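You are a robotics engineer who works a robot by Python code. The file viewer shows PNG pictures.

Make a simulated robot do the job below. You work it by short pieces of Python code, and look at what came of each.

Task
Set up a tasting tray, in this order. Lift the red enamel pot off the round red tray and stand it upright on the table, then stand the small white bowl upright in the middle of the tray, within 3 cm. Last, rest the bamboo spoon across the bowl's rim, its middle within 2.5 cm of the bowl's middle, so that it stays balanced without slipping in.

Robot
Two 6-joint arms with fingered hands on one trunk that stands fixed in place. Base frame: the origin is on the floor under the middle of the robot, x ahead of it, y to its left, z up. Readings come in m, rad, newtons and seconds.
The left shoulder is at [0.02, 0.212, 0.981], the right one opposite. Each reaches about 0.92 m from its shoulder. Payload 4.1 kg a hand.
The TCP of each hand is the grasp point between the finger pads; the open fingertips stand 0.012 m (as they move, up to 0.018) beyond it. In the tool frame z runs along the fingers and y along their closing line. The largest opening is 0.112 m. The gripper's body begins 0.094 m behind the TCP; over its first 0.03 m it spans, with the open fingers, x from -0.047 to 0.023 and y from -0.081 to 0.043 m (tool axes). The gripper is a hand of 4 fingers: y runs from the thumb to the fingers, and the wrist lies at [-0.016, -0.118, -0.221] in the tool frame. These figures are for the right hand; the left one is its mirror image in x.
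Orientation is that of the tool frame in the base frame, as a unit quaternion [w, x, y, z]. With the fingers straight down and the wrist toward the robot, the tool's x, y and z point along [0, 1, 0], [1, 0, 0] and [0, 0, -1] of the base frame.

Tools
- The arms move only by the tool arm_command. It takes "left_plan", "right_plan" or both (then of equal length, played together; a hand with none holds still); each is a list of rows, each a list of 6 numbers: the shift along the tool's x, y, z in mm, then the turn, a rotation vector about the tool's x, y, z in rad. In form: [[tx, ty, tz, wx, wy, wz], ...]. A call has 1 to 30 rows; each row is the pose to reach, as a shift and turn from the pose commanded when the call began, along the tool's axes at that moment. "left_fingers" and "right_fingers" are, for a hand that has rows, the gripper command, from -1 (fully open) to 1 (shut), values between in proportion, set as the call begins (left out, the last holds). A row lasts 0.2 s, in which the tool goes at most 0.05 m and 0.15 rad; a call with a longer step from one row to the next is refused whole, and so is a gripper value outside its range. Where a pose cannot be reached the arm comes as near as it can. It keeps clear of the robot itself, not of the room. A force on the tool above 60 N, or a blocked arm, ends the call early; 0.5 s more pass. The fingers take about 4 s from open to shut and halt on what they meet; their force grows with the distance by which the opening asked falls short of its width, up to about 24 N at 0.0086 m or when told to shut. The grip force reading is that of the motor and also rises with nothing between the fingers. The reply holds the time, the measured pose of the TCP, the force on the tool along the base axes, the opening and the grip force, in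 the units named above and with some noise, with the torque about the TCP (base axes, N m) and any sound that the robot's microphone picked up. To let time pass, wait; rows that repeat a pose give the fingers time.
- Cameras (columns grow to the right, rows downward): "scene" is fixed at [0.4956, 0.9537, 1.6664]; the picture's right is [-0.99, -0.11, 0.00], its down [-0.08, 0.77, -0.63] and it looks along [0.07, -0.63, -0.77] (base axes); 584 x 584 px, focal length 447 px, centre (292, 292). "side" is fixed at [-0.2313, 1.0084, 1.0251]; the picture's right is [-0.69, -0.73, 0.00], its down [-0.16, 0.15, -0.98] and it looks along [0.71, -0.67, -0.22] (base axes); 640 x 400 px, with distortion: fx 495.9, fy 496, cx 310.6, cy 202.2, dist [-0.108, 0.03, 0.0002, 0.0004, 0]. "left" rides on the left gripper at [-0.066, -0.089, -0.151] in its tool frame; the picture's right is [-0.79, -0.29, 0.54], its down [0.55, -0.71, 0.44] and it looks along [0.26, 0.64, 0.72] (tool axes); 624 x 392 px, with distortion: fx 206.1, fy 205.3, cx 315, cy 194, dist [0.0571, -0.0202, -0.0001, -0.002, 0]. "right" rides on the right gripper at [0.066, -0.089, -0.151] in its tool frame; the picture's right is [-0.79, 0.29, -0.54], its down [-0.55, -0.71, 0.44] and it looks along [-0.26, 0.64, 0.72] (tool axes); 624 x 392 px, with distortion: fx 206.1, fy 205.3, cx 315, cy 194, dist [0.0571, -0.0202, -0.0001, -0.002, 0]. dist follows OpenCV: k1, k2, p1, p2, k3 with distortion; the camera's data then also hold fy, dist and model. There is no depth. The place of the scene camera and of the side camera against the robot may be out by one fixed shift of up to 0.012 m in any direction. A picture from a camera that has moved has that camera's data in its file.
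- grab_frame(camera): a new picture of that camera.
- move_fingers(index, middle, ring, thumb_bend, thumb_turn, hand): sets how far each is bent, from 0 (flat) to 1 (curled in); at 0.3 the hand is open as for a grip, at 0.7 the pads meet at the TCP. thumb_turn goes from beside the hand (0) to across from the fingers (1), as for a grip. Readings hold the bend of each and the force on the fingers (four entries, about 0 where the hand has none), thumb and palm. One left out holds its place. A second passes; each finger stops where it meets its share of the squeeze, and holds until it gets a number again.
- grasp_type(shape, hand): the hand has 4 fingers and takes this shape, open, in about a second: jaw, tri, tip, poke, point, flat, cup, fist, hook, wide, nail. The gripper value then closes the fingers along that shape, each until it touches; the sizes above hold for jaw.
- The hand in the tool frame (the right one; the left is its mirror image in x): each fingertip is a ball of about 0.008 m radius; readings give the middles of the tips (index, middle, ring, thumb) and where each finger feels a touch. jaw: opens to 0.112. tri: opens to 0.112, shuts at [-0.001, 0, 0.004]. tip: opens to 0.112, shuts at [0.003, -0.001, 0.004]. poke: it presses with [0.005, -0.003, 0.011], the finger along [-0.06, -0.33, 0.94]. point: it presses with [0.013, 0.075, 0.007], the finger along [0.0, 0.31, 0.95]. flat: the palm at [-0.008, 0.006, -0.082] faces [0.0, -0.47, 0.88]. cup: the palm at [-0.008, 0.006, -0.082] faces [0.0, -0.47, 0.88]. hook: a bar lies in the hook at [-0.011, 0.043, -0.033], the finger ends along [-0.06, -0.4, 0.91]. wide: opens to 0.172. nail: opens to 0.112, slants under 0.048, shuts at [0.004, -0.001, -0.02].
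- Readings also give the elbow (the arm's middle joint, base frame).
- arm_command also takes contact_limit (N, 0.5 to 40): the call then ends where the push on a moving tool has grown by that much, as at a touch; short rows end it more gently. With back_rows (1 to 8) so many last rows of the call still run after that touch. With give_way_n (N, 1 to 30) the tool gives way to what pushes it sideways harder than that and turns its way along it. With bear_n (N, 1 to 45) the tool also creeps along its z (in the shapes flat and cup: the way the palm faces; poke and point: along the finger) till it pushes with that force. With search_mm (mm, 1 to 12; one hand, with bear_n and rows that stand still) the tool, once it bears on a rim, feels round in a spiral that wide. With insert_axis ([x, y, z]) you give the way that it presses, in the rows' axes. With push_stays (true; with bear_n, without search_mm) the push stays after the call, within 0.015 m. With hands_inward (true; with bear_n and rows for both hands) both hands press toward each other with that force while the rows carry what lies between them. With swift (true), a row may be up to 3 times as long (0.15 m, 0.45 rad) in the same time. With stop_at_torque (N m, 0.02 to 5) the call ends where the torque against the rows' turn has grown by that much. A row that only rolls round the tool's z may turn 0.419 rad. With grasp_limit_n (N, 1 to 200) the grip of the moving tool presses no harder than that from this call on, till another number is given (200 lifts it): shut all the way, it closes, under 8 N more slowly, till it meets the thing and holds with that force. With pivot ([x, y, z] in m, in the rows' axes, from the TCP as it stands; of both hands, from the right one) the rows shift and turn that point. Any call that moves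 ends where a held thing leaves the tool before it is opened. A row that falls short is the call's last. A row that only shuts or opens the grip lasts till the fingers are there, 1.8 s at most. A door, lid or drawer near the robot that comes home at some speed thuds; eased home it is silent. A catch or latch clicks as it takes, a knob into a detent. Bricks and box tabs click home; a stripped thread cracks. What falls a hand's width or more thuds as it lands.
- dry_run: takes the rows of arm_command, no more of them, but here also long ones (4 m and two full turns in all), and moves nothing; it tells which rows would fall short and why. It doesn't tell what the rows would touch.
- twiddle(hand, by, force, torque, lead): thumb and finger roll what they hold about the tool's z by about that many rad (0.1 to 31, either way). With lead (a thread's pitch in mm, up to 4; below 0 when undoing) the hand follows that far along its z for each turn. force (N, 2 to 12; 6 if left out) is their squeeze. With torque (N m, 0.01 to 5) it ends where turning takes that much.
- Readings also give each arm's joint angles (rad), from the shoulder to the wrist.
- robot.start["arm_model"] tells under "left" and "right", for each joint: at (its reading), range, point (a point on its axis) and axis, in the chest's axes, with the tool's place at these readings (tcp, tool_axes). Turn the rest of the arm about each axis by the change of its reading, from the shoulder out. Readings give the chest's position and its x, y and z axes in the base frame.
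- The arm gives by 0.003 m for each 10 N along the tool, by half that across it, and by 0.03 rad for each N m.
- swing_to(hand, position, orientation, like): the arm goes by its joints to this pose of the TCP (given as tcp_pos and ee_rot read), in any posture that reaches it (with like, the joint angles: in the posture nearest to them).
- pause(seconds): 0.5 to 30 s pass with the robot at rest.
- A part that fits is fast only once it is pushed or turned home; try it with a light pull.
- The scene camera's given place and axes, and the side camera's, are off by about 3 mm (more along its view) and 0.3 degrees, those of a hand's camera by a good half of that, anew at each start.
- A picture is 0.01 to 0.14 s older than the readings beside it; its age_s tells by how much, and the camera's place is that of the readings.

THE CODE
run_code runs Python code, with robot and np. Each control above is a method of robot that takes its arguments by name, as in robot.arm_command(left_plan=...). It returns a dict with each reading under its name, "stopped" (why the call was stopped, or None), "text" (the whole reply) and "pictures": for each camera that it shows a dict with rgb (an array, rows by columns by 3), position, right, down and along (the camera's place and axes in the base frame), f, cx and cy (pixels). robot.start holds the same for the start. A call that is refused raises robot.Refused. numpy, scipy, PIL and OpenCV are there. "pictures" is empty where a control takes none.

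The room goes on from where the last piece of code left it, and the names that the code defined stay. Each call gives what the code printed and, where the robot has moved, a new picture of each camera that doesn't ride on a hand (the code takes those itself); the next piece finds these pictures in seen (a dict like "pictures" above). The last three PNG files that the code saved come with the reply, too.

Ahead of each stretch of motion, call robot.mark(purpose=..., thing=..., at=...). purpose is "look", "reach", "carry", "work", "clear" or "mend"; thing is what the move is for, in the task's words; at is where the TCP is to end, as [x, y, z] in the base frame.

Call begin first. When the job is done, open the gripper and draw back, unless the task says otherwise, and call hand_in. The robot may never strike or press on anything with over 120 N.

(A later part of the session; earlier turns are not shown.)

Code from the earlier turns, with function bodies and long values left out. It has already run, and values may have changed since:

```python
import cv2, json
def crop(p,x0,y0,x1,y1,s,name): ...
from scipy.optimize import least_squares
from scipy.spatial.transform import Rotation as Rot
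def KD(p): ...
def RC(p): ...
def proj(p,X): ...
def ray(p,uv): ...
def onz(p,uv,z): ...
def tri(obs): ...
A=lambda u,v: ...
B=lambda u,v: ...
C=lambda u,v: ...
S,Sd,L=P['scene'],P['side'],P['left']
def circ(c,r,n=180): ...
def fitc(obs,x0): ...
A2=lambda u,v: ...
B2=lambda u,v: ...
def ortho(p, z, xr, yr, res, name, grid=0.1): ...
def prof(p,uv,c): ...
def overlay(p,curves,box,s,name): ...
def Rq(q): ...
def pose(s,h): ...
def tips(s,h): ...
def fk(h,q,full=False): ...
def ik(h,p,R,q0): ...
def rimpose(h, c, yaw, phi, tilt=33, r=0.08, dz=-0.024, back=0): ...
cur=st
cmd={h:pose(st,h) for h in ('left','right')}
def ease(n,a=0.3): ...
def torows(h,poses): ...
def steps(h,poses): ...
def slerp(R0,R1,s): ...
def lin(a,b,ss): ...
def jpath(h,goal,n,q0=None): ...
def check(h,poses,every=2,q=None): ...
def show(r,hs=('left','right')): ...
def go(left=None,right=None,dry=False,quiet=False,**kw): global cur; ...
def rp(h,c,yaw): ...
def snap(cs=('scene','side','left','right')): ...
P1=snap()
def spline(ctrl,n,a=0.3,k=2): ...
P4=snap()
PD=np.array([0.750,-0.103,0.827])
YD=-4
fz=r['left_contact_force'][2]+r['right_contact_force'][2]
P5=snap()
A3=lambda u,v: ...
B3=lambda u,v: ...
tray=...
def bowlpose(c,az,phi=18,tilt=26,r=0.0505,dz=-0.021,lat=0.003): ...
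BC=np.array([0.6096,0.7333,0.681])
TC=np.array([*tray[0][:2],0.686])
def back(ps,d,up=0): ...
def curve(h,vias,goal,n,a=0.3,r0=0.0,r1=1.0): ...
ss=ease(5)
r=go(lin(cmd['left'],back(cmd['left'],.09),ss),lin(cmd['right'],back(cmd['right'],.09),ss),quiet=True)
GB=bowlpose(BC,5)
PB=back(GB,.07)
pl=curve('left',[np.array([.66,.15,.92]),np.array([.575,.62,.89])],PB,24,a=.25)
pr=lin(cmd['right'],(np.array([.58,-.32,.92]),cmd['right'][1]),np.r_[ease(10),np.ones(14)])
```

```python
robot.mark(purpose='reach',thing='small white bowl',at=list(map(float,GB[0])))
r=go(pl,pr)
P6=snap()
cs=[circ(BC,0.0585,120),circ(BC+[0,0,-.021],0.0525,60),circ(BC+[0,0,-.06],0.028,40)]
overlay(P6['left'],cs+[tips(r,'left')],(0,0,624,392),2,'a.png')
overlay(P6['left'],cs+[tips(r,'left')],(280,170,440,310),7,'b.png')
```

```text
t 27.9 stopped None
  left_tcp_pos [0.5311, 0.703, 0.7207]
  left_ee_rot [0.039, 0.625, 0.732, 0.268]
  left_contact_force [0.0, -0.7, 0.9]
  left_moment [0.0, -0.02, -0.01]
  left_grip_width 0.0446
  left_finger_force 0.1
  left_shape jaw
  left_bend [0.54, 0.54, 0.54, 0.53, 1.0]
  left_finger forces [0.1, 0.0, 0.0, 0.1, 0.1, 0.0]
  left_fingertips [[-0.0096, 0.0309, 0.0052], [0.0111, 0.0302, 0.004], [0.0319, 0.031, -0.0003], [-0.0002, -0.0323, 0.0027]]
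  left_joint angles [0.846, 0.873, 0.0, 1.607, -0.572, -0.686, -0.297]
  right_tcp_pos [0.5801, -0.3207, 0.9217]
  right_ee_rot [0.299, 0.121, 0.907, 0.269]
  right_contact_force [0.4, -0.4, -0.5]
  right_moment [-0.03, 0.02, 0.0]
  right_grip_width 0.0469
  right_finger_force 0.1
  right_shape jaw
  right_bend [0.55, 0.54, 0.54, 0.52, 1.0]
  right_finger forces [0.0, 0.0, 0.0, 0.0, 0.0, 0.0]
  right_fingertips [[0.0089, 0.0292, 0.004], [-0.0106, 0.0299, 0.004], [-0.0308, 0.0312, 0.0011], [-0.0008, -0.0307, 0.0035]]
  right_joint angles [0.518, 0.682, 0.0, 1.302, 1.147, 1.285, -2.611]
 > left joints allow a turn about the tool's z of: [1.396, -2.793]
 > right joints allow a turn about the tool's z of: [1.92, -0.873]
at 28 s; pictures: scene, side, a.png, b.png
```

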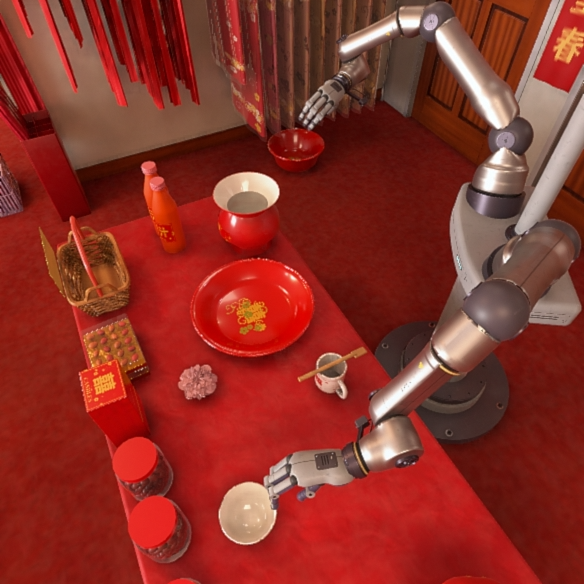

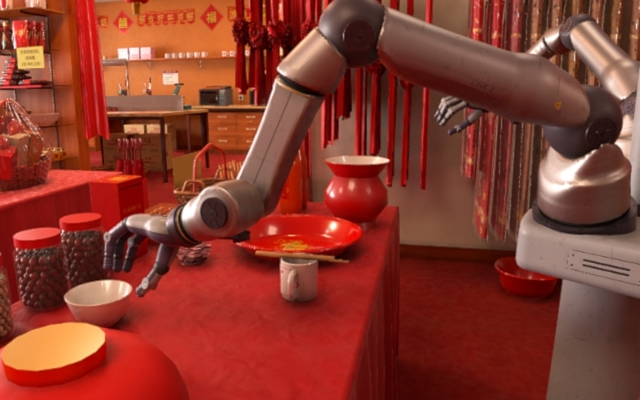

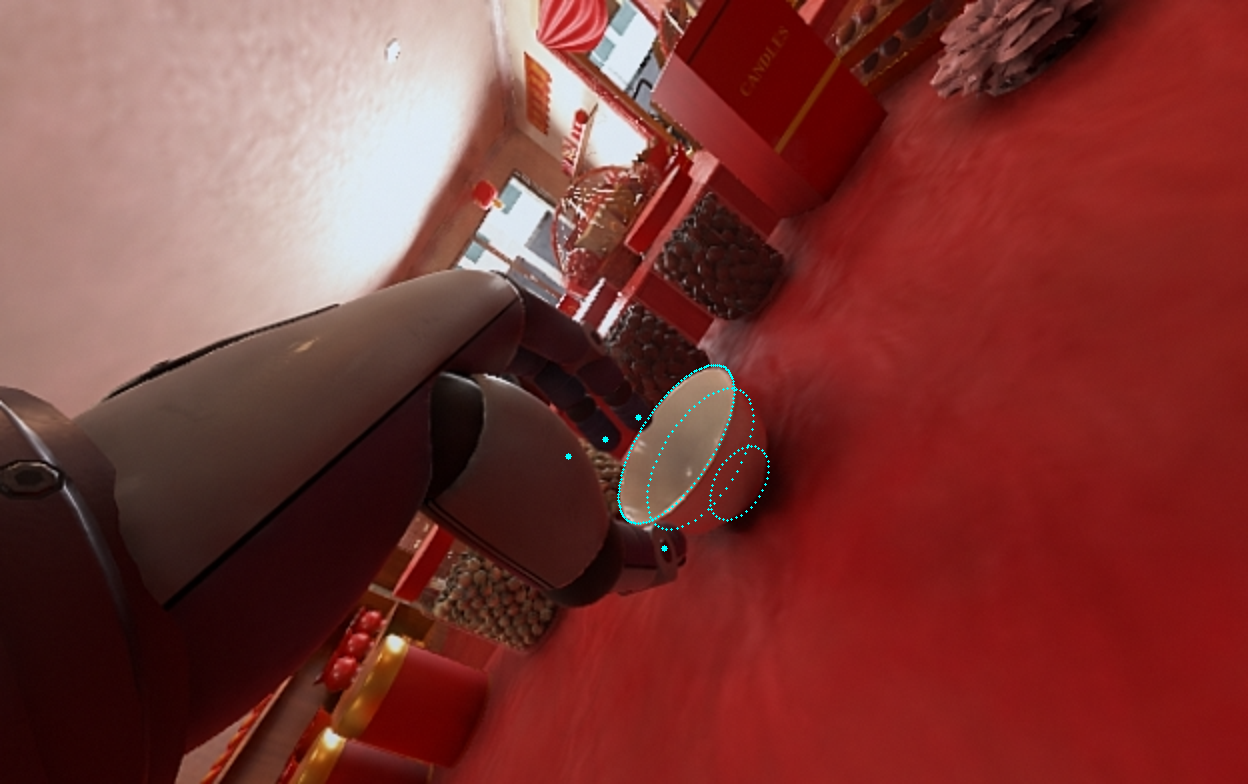

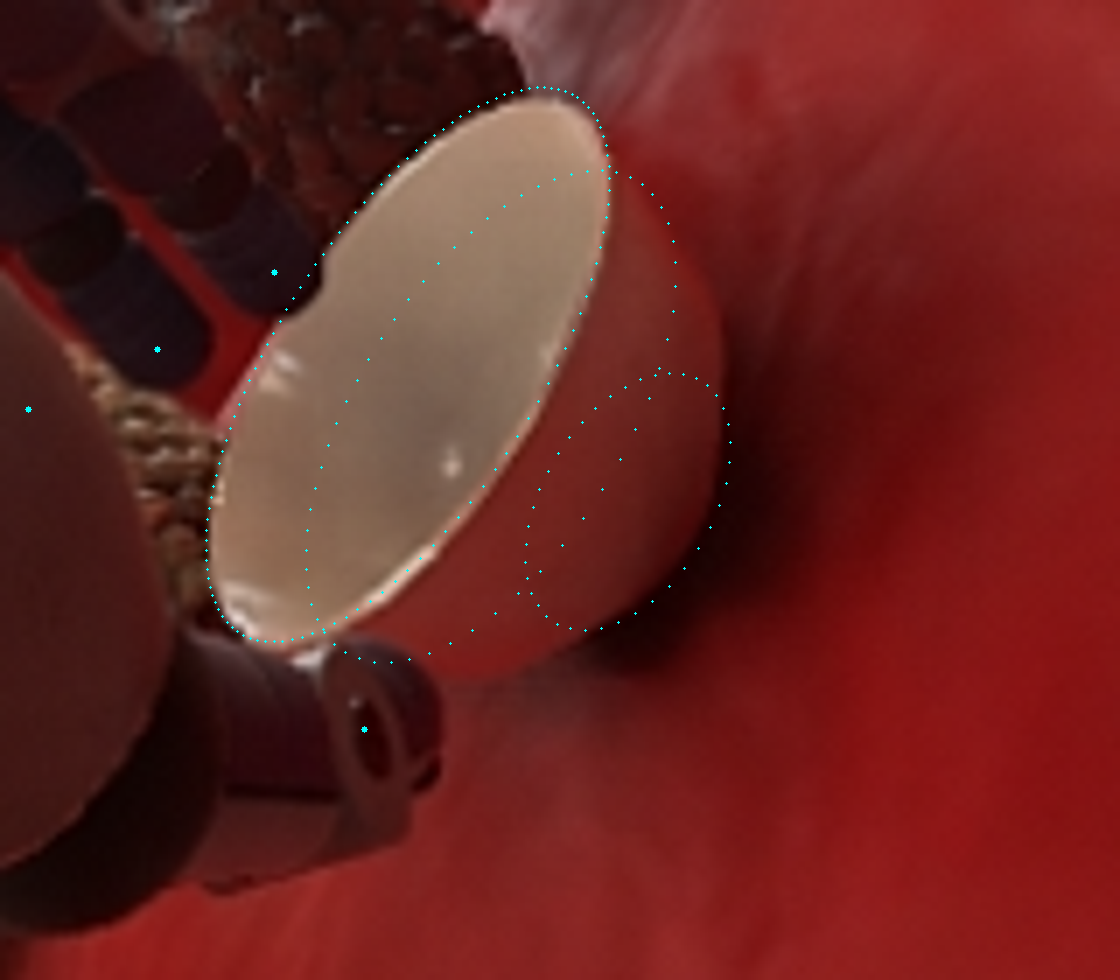

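```python
BC=np.array([0.609,0.734,0.681]);GB=bowlpose(BC,5)
r=go(lin(cmd['left'],GB,ease(7)))
if not r['stopped'] and max(r['left_finger forces'])<0.5:
    r=go([cmd['left']],left_fingers=1,grasp_limit_n=16)
P7=snap()
t=tips(r,'left')-BC;print(np.linalg.norm(t[:,:2],axis=1),t[:,2])
cs=[circ(BC,0.058,120)]
overlay(P7['left'],cs+[tips(r,'left')],(220,130,420,310),5,'a.png')
overlay(P7['side'],cs+[tips(r,'left')],(40,240,180,350),7,'b.png')
```

```text
t 29.6 stopped None
  left_tcp_pos [0.558, 0.7272, 0.6597]
  left_ee_rot [0.039, 0.625, 0.733, 0.266]
  left_contact_force [0.1, 0.0, 0.0]
  left_moment [-0.02, 0.02, 0.01]
  left_grip_width 0.0446
  left_finger_force 0.1
  left_shape jaw
  left_bend [0.54, 0.54, 0.54, 0.53, 1.0]
  left_finger forces [0.0, 0.0, 0.0, 0.0, 0.1, 0.0]
  left_fingertips [[-0.0096, 0.0309, 0.0052], [0.0111, 0.0302, 0.004], [0.0319, 0.031, -0.0003], [-0.0002, -0.0323, 0.0027]]
  left_joint angles [0.867, 1.079, 0.0, 1.332, -0.654, -0.635, -0.213]
 > left joints allow a turn about the tool's z of: [0.873, -2.269]
t 32.1 stopped None
  left_tcp_pos [0.558, 0.7271, 0.6598]
  left_ee_rot [0.039, 0.625, 0.733, 0.266]
  left_contact_force [-0.1, -0.5, 1.0]
  left_mean force [0.21, 0.1, 0.28]
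  left_moment [0.02, 0.01, 0.0]
  left_grip_width 0.0028
  left_finger_force 14.3
  left_shape jaw
  left_bend [0.7, 0.7, 0.65, 0.68, 1.0]
  left_finger forces [6.1, 5.6, 0.1, 0.1, 10.8, 0.0]
  left_fingertips [[-0.0074, 0.0076, 0.0039], [0.0111, 0.0062, 0.0043], [0.0299, 0.0146, -0.0008], [-0.0016, -0.0092, 0.0028]]
  left_touch [[-0.0076, 0.0026, 0.0028], [0.0129, 0.0008, 0.0033], None, [0.0014, -0.0029, 0.0042]]
  left_joint angles [0.866, 1.079, 0.0, 1.333, -0.653, -0.637, -0.215]
 > left joints allow a turn about the tool's z of: [0.873, -2.269]
[0.0428 0.0465 0.0498 0.0584] [-0.0232 -0.0191 -0.0059 -0.0281]
at 32 s; pictures: scene, side, a.png, b.png
```

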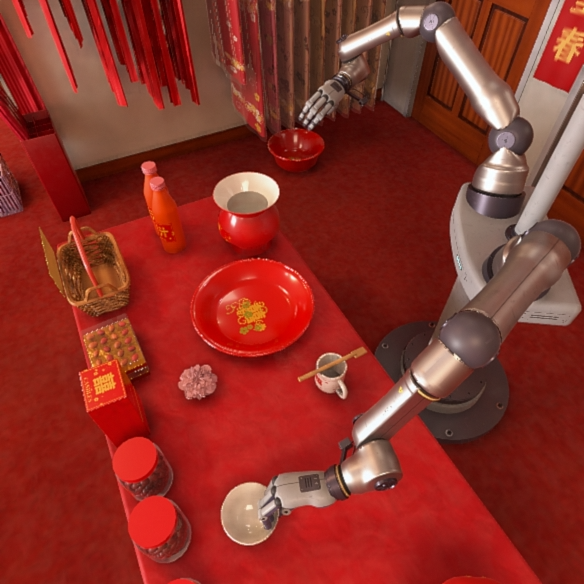

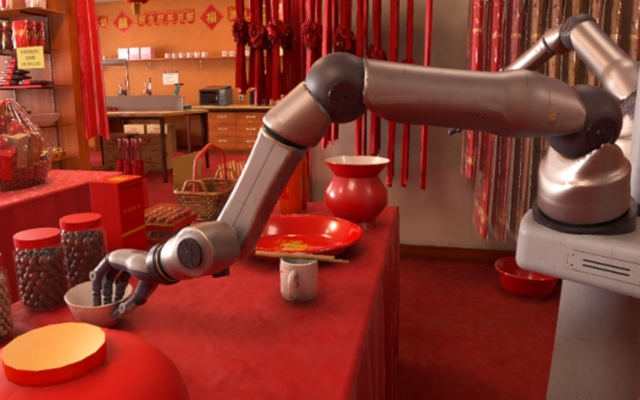

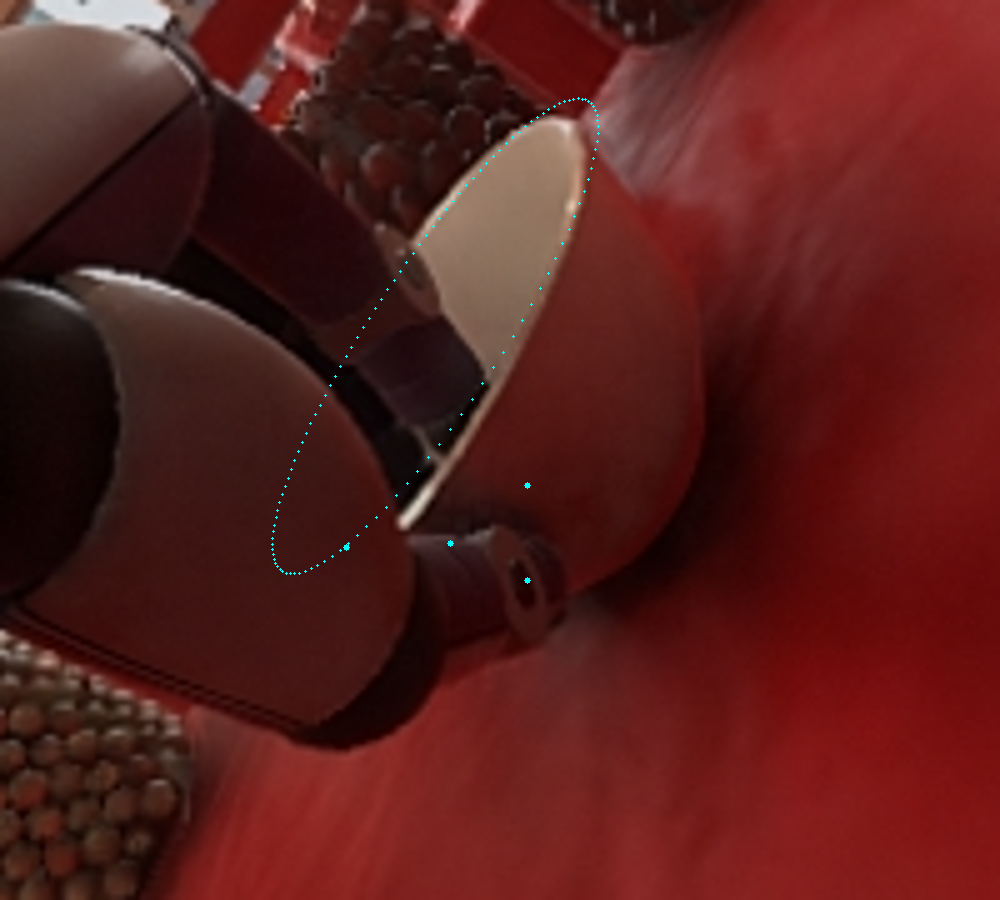

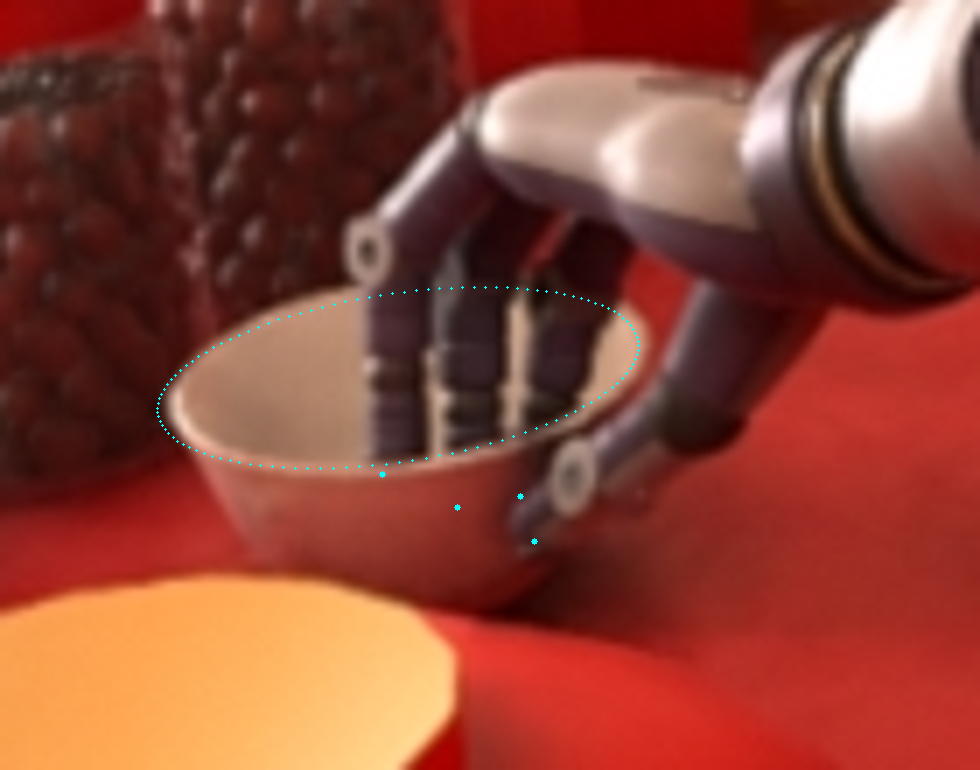

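```python
GT=bowlpose(TC,-15)
robot.mark(purpose='carry',thing='small white bowl',at=list(map(float,GT[0])))
r=go(lin(cmd['left'],(GB[0]+[0,-0.004,.04],GB[1]),ease(5)),grasp_limit_n=22,left_fingers=1)
P8=snap()
cs=[circ(BC+[0,-.004,.04],0.058,120)]
overlay(P8['left'],cs+[tips(r,'left')],(220,130,420,310),5,'a.png')
overlay(P8['side'],cs+[tips(r,'left')],(40,220,180,330),7,'b.png')
overlay(P8['scene'],cs+[tips(r,'left')],(190,460,310,570),8,'c.png')
```

```text
t 33.5 stopped None
  left_tcp_pos [0.5599, 0.724, 0.6996]
  left_ee_rot [0.038, 0.626, 0.733, 0.265]
  left_contact_force [0.1, -0.5, -2.0]
  left_moment [-0.02, 0.09, 0.0]
  left_grip_width 0.0009
  left_finger_force 22.3
  left_shape jaw
  left_bend [0.71, 0.7, 0.67, 0.69, 1.0]
  left_finger forces [11.5, 7.5, 1.1, 0.0, 19.9, 0.1]
  left_fingertips [[-0.0074, 0.0076, 0.0039], [0.0108, 0.0059, 0.0049], [0.0299, 0.013, -0.0002], [-0.0013, -0.0089, 0.0019]]
  left_touch [[-0.0078, 0.0018, 0.0017], [0.0134, 0.0006, 0.0043], [0.0317, 0.0075, -0.0006], [0.0004, -0.0038, 0.0038]]
  left_joint angles [0.845, 0.977, 0.0, 1.415, -0.635, -0.611, -0.216]
 > left joints allow a turn about the tool's z of: [1.047, -2.443]
at 34 s; pictures: scene, side, a.png, b.png, c.png
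```

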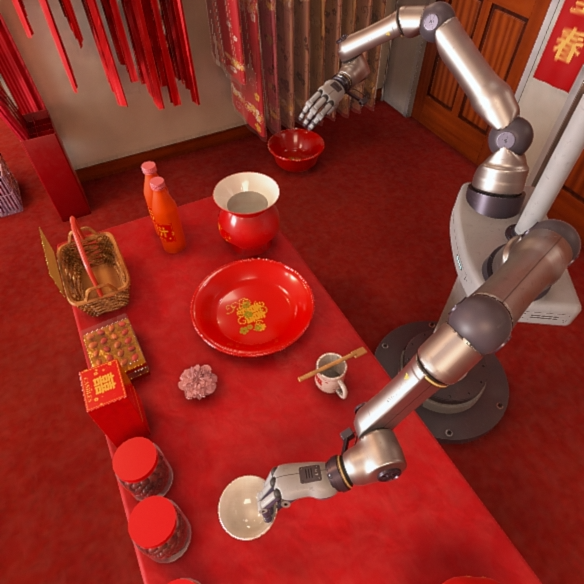

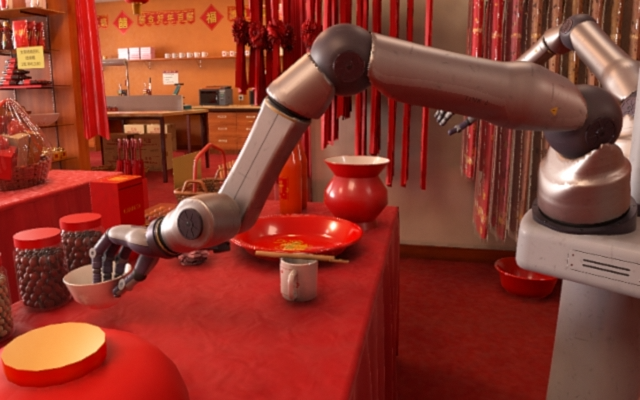

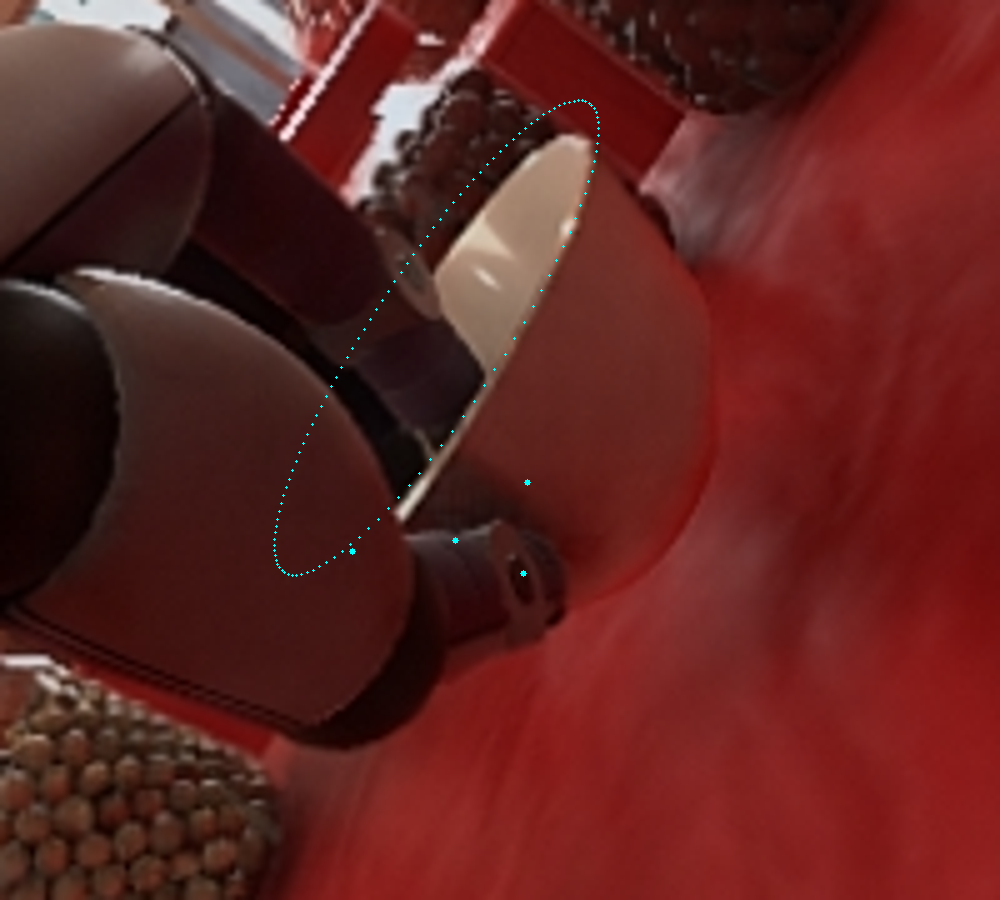

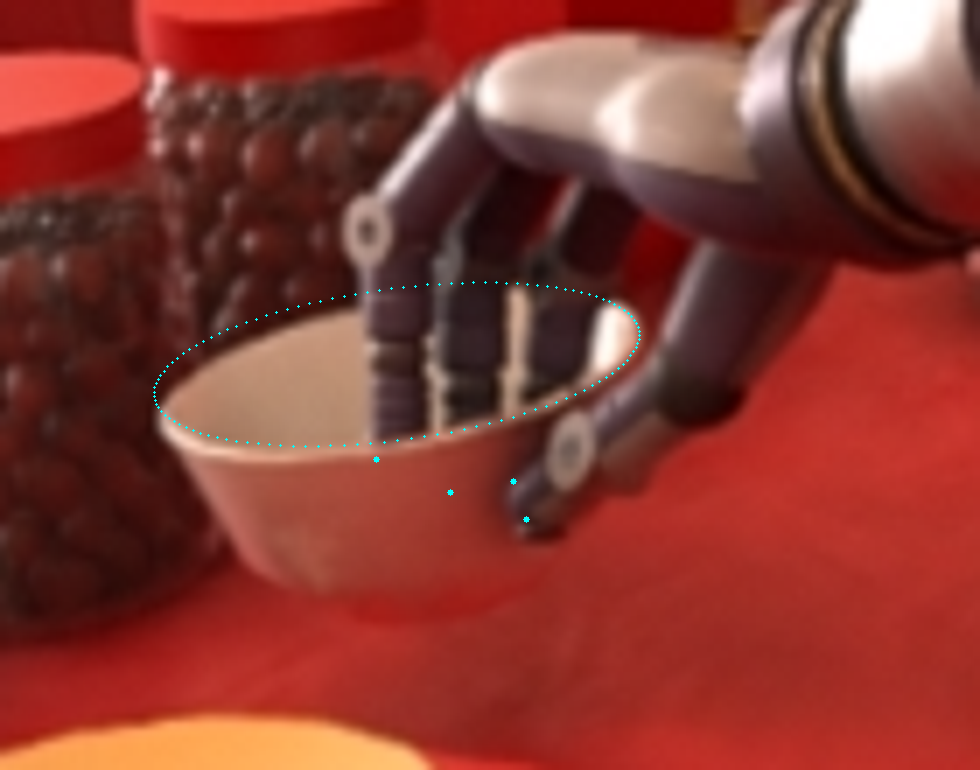

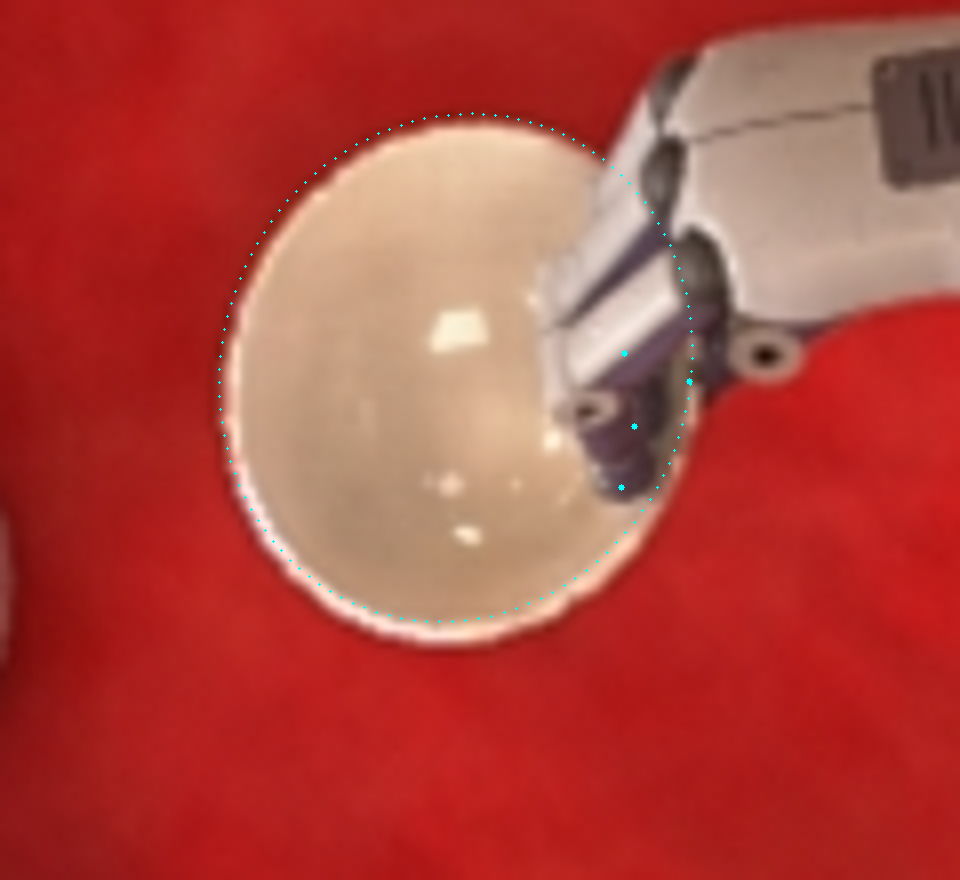

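```python
def tcirc(x,r,n=720):
    return circ([0,0,0],r,n)@Rot.from_rotvec([x[3],x[4],0]).as_matrix().T+x[:3]
def fitt(obs,x0,r):
    def res(x):
        o=[]
        for p,pts in obs:
            uv=proj(p,tcirc(x,r)).astype(np.float32)
            for q in pts:o.append(cv2.pointPolygonTest(uv,(float(q[0]),float(q[1])),True))
        return np.array(o)
    def jac(x):
        return np.array([(res(x+d)-res(x-d))/(2*d.sum()) for d in np.diag([3e-4]*3+[5e-3]*2)]).T
    s=least_squares(res,x0,jac);return s.x,np.abs(s.fun).mean()
def cp(x0,y0,s,pts): return [np.array([x0+u/s,y0+v/s]) for u,v in pts]
fb=fitt([(P8['left'],cp(220,130,5,[(440,262),(500,183),(570,134),(594,155),(575,240),(530,335),(470,435),(410,520)])),(P8['side'],cp(40,220,7,[(158,417),(220,355),(350,307),(640,335),(590,392),(450,443),(300,463),(200,455)])),(P8['scene'],cp(190,460,8,[(226,400),(470,122),(300,200),(590,157),(280,560),(445,648),(600,585)]))],[.609,.73,.72,0,0],0.0582)
print(fb,np.degrees(fb[0][3:]))
pm,Rm=pose(cur,'left');Rb=Rot.from_rotvec([*fb[0][3:],0]).as_matrix()
def heldpose(c,yaw):
    W=Rot.from_euler('z',yaw,degrees=True).as_matrix()@Rb.T
    return np.array(c)+W@(pm-fb[0][:3]),W@Rm
TC=np.array([0.6893,0.1955,0.685])
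GT=heldpose(TC+[0,0,.012],-20)
pl=curve('left',[cmd['left'][0]+[0.005,-.03,.085],GT[0]+[-0.005,0.03,.13]],GT,22,a=.25)
print(steps('left',pl));check('left',pl,3)
for p,R in pl[::2]:
    print('bowl',(p+R@Rm.T@(fb[0][:3]-pm)).round(3),'cam',(p+R@[-.066,-.089,-.151]).round(3),'wrist',(p+R@[.016,-.118,-.221]).round(3))
```

```text
(array([ 0.6065,  0.7324,  0.7171, -0.0281,  0.023 ]), np.float64(0.6830932693908351)) [-1.6111  1.3189]
(np.float64(0.0337), 0.0197)
left 0 [0.559 0.721 0.705] [ 0.84  0.97  0.    1.43 -0.62 -0.61 -0.23] 0.0
left 3 [0.566 0.678 0.75 ] [ 0.77  0.83  0.    1.6  -0.54 -0.62 -0.3 ] 0.0
left 6 [0.581 0.585 0.783] [ 0.61  0.72  0.    1.82 -0.33 -0.68 -0.48] 0.0
left 9 [0.597 0.486 0.795] [ 0.42  0.69  0.    1.96 -0.11 -0.76 -0.62] 0.0
left 12 [0.614 0.386 0.796] [ 0.23  0.73  0.    2.03  0.08 -0.84 -0.72] 0.0
left 15 [0.629 0.289 0.775] [ 0.05  0.85  0.    2.01  0.22 -0.94 -0.76] 0.0
left 18 [0.641 0.218 0.716] [-0.04  1.05  0.    1.93  0.24 -1.05 -0.74] 0.0
left 21 [0.643 0.204 0.678] [-0.03  1.15  0.    1.87  0.2  -1.09 -0.73] 0.0
bowl [0.606 0.729 0.722] cam [0.435 0.601 0.776] wrist [0.364 0.651 0.846]
bowl [0.609 0.708 0.751] cam [0.436 0.582 0.805] wrist [0.366 0.634 0.875]
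bowl [0.618 0.655 0.782] cam [0.44  0.536 0.835] wrist [0.372 0.59  0.905]
bowl [0.628 0.589 0.801] cam [0.446 0.477 0.853] wrist [0.379 0.533 0.923]
bowl [0.639 0.521 0.811] cam [0.452 0.416 0.862] wrist [0.388 0.475 0.932]
bowl [0.65  0.453 0.815] cam [0.459 0.355 0.866] wrist [0.397 0.416 0.936]
bowl [0.661 0.384 0.814] cam [0.466 0.294 0.864] wrist [0.406 0.357 0.934]
bowl [0.671 0.317 0.804] cam [0.473 0.234 0.853] wrist [0.415 0.299 0.923]
bowl [0.681 0.254 0.778] cam [0.479 0.179 0.826] wrist [0.424 0.246 0.896]
bowl [0.687 0.211 0.735] cam [0.483 0.143 0.782] wrist [0.43  0.213 0.852]
bowl [0.689 0.197 0.702] cam [0.483 0.133 0.749] wrist [0.432 0.203 0.819]
at 34 s; pictures: none, as the robot has not moved
```

```python
r=go(pl)
P9=snap()
overlay(P9['left'],[circ(TC+[0,0,.012],.058,120)],(220,130,420,310),5,'a.png')
if not r['stopped']:
    zs=np.linspace(.012,-.006,8)[1:]
    r=go([heldpose(TC+[0,0,z],-20) for z in zs],contact_limit=2)
P10=snap()
overlay(P10['left'],[circ(TC,.058,120)],(220,130,420,310),5,'b.png')
overlay(P10['scene'],[circ(TC,.058,120),circ(tray[0][:3],tray[0][3],120)],(180,250,330,370),7,'c.png')
```

```text
t 38.2 stopped None
  left_tcp_pos [0.6438, 0.2028, 0.6775]
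  left_ee_rot [0.086, 0.74, 0.611, 0.27]
  left_contact_force [0.0, 0.7, -2.2]
  left_moment [0.01, 0.09, 0.0]
  left_grip_width 0.0012
  left_finger_force 21.8
  left_shape jaw
  left_bend [0.7, 0.71, 0.68, 0.69, 1.0]
  left_finger forces [10.5, 7.4, 1.3, 0.0, 19.5, 0.0]
  left_fingertips [[-0.0074, 0.0076, 0.0039], [0.0106, 0.006, 0.0041], [0.029, 0.0135, -0.0009], [-0.0013, -0.0089, 0.0019]]
  left_touch [[-0.0076, 0.0032, 0.0019], [0.0134, 0.0009, 0.0038], [0.0316, 0.0065, -0.0013], [0.0002, -0.0041, 0.0034]]
  left_joint angles [-0.035, 1.154, 0.0, 1.873, 0.211, -1.084, -0.73]
 > left joints allow a turn about the tool's z of: [1.222, -3.84]
t 40.3 stopped stopped in row 7 (left hand): the force on the tool changed by as much as was asked; the commanded pose now lies on the row's line, as far along as the tool got
  left_tcp_pos [0.6426, 0.2033, 0.665]
  left_ee_rot [0.086, 0.74, 0.611, 0.27]
  left_contact_force [-0.4, -0.3, -0.8]
  left_moment [0.02, 0.04, 0.0]
  left_grip_width 0.0013
  left_finger_force 22.0
  left_shape jaw
  left_bend [0.7, 0.71, 0.68, 0.68, 1.0]
  left_finger forces [10.7, 7.0, 1.6, 0.1, 19.4, 0.1]
  left_fingertips [[-0.0074, 0.0076, 0.0039], [0.0109, 0.0051, 0.0042], [0.0295, 0.0113, -0.0008], [-0.0013, -0.0089, 0.0019]]
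  left_touch [[-0.0077, 0.0035, 0.0031], [0.0118, -0.0005, 0.0042], [0.031, 0.0061, -0.0007], [0.0007, -0.0042, 0.0035]]
  left_joint angles [-0.021, 1.189, 0.0, 1.855, 0.195, -1.101, -0.724]
 > left joints allow a turn about the tool's z of: [1.222, -3.84]
 > stopped in row 7 (left hand): the force on the tool changed by as much as was asked; the commanded pose now lies on the row's line, as far along as the tool got
at 40 s; pictures: scene, side, a.png, b.png, c.png
```

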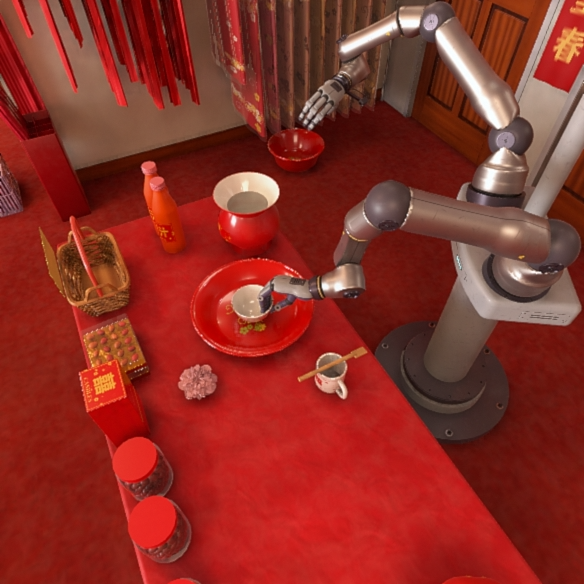

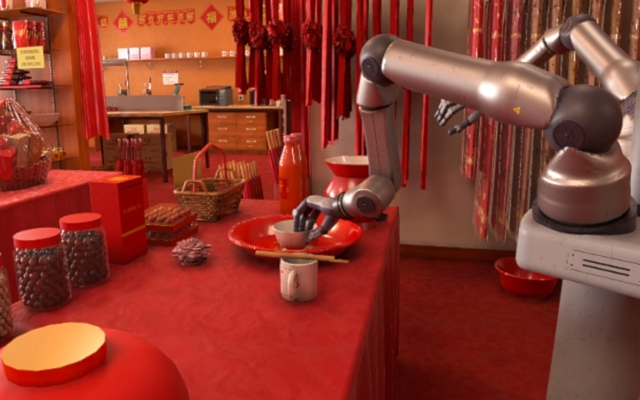

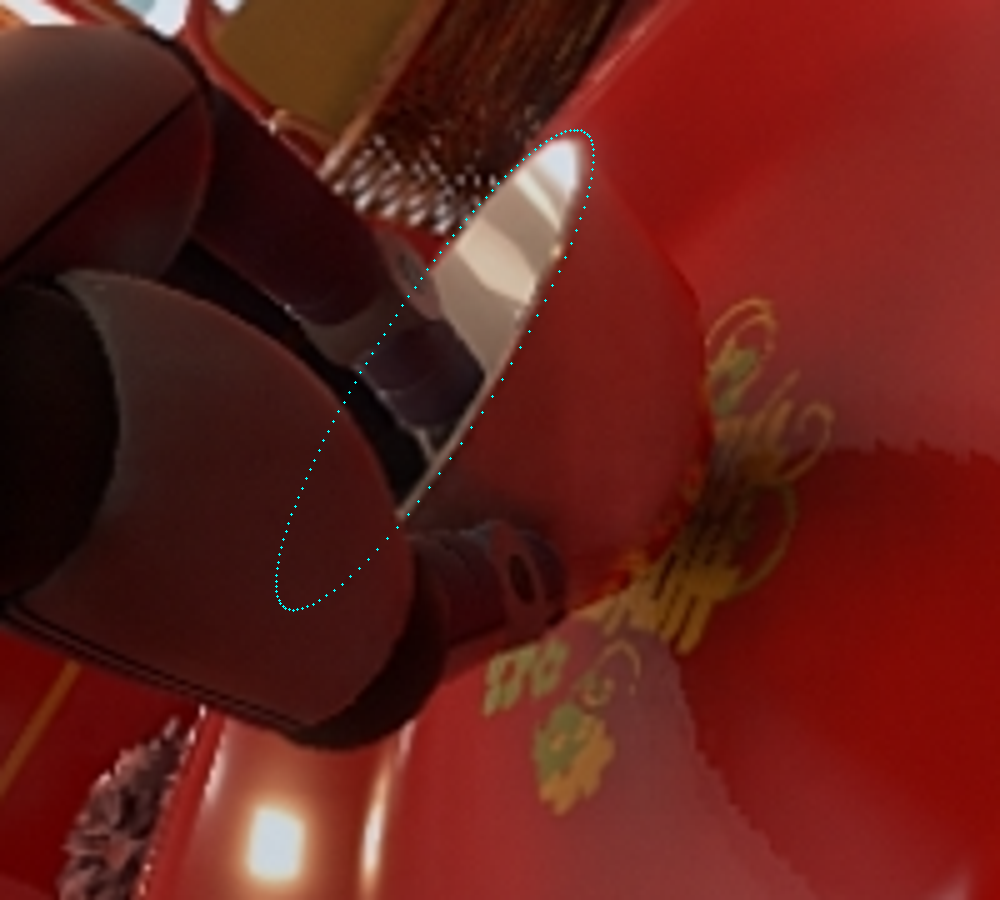

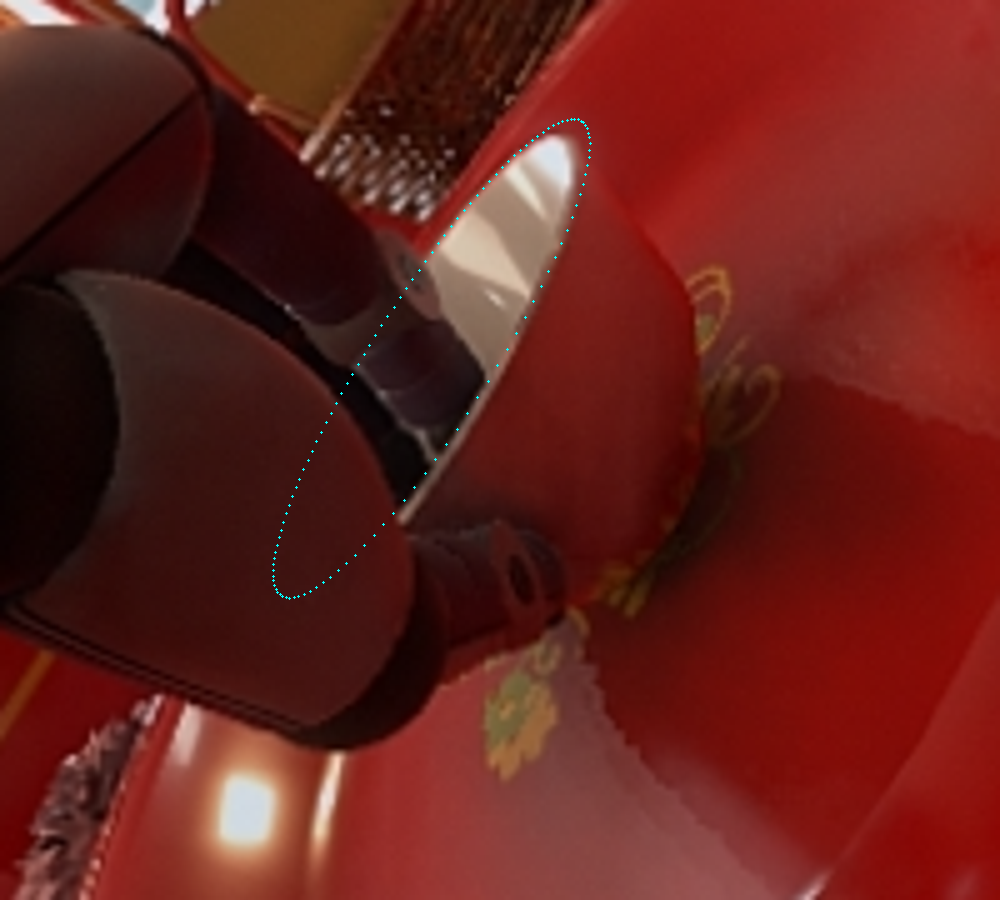

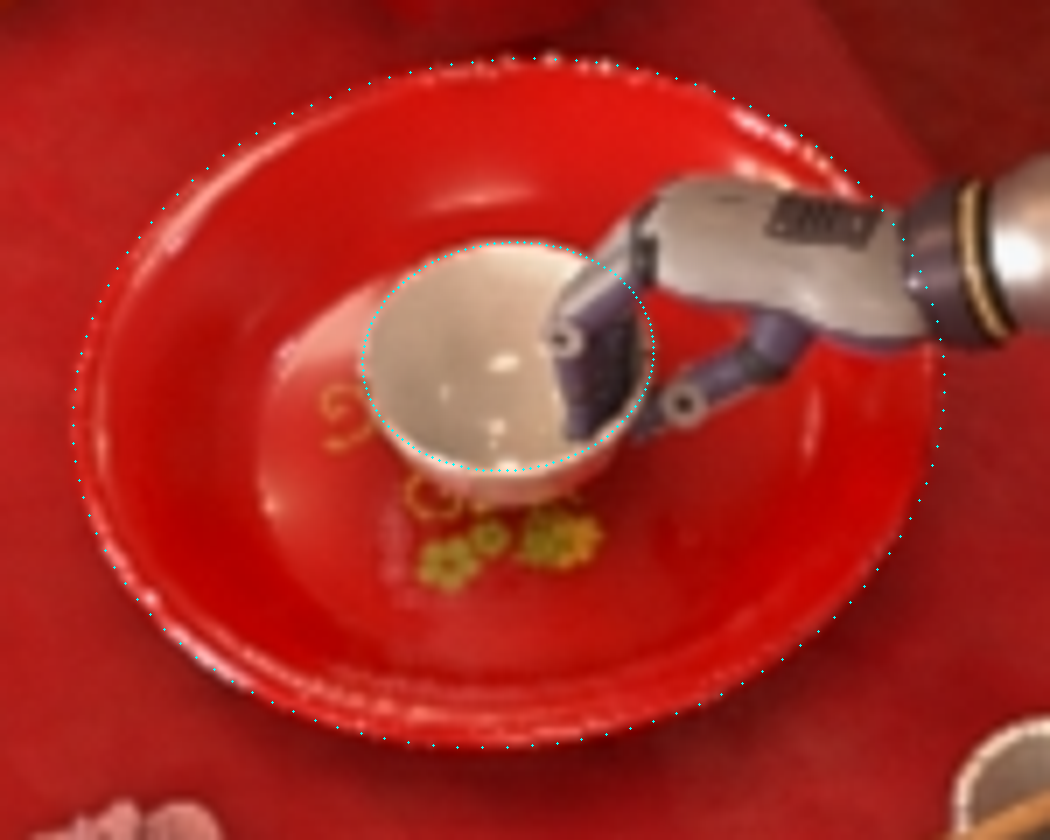

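```python
robot.mark(purpose='clear',thing='small white bowl',at=list(map(float,back(cmd['left'],.07)[0])))
r=go([cmd['left']],left_fingers=0.33)
if max(r['left_finger forces'])<0.5:
    r=go(lin(cmd['left'],back(cmd['left'],.07),ease(5)))
P11=snap()
crop(L,450,155,610,285,7,'a.png');crop(P1['right'],45,0,195,125,7,'b.png')
overlay(P11['left'],[circ(TC,.058,120)],(280,170,440,310),7,'c.png')
```

```text
t 41.9 stopped None
  left_tcp_pos [0.6426, 0.2033, 0.665]
  left_ee_rot [0.086, 0.739, 0.611, 0.271]
  left_contact_force [0.7, -0.2, 0.7]
  left_mean force [-0.14, -0.22, -0.1]
  left_moment [0.05, 0.01, 0.01]
  left_grip_width 0.0375
  left_finger_force 0.0
  left_shape jaw
  left_bend [0.57, 0.57, 0.57, 0.56, 1.0]
  left_finger forces [0.0, 0.0, 0.0, 0.0, 0.0, 0.1]
  left_fingertips [[-0.008, 0.0262, 0.0042], [0.0115, 0.027, 0.0038], [0.0313, 0.0273, -0.0002], [-0.0002, -0.0277, 0.0036]]
  left_joint angles [-0.021, 1.19, 0.0, 1.857, 0.194, -1.105, -0.723]
 > left joints allow a turn about the tool's z of: [1.222, -3.84]
t 43.3 stopped None
  left_tcp_pos [0.6085, 0.1899, 0.7233]
  left_ee_rot [0.086, 0.739, 0.611, 0.271]
  left_contact_force [-0.2, -0.2, -0.6]
  left_moment [0.03, -0.03, 0.01]
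  left_grip_width 0.0377
  left_finger_force 0.1
  left_shape jaw
  left_bend [0.57, 0.57, 0.57, 0.56, 1.0]
  left_finger forces [0.1, 0.1, 0.0, 0.1, 0.0, 0.0]
  left_fingertips [[-0.008, 0.0262, 0.0042], [0.0115, 0.027, 0.0038], [0.0313, 0.0273, -0.0002], [-0.0002, -0.0277, 0.0036]]
  left_joint angles [-0.106, 1.04, 0.0, 2.053, 0.276, -1.15, -0.717]
 > left joints allow a turn about the tool's z of: [1.396, -3.84]
at 43 s; pictures: scene, side, a.png, b.png, c.png
```

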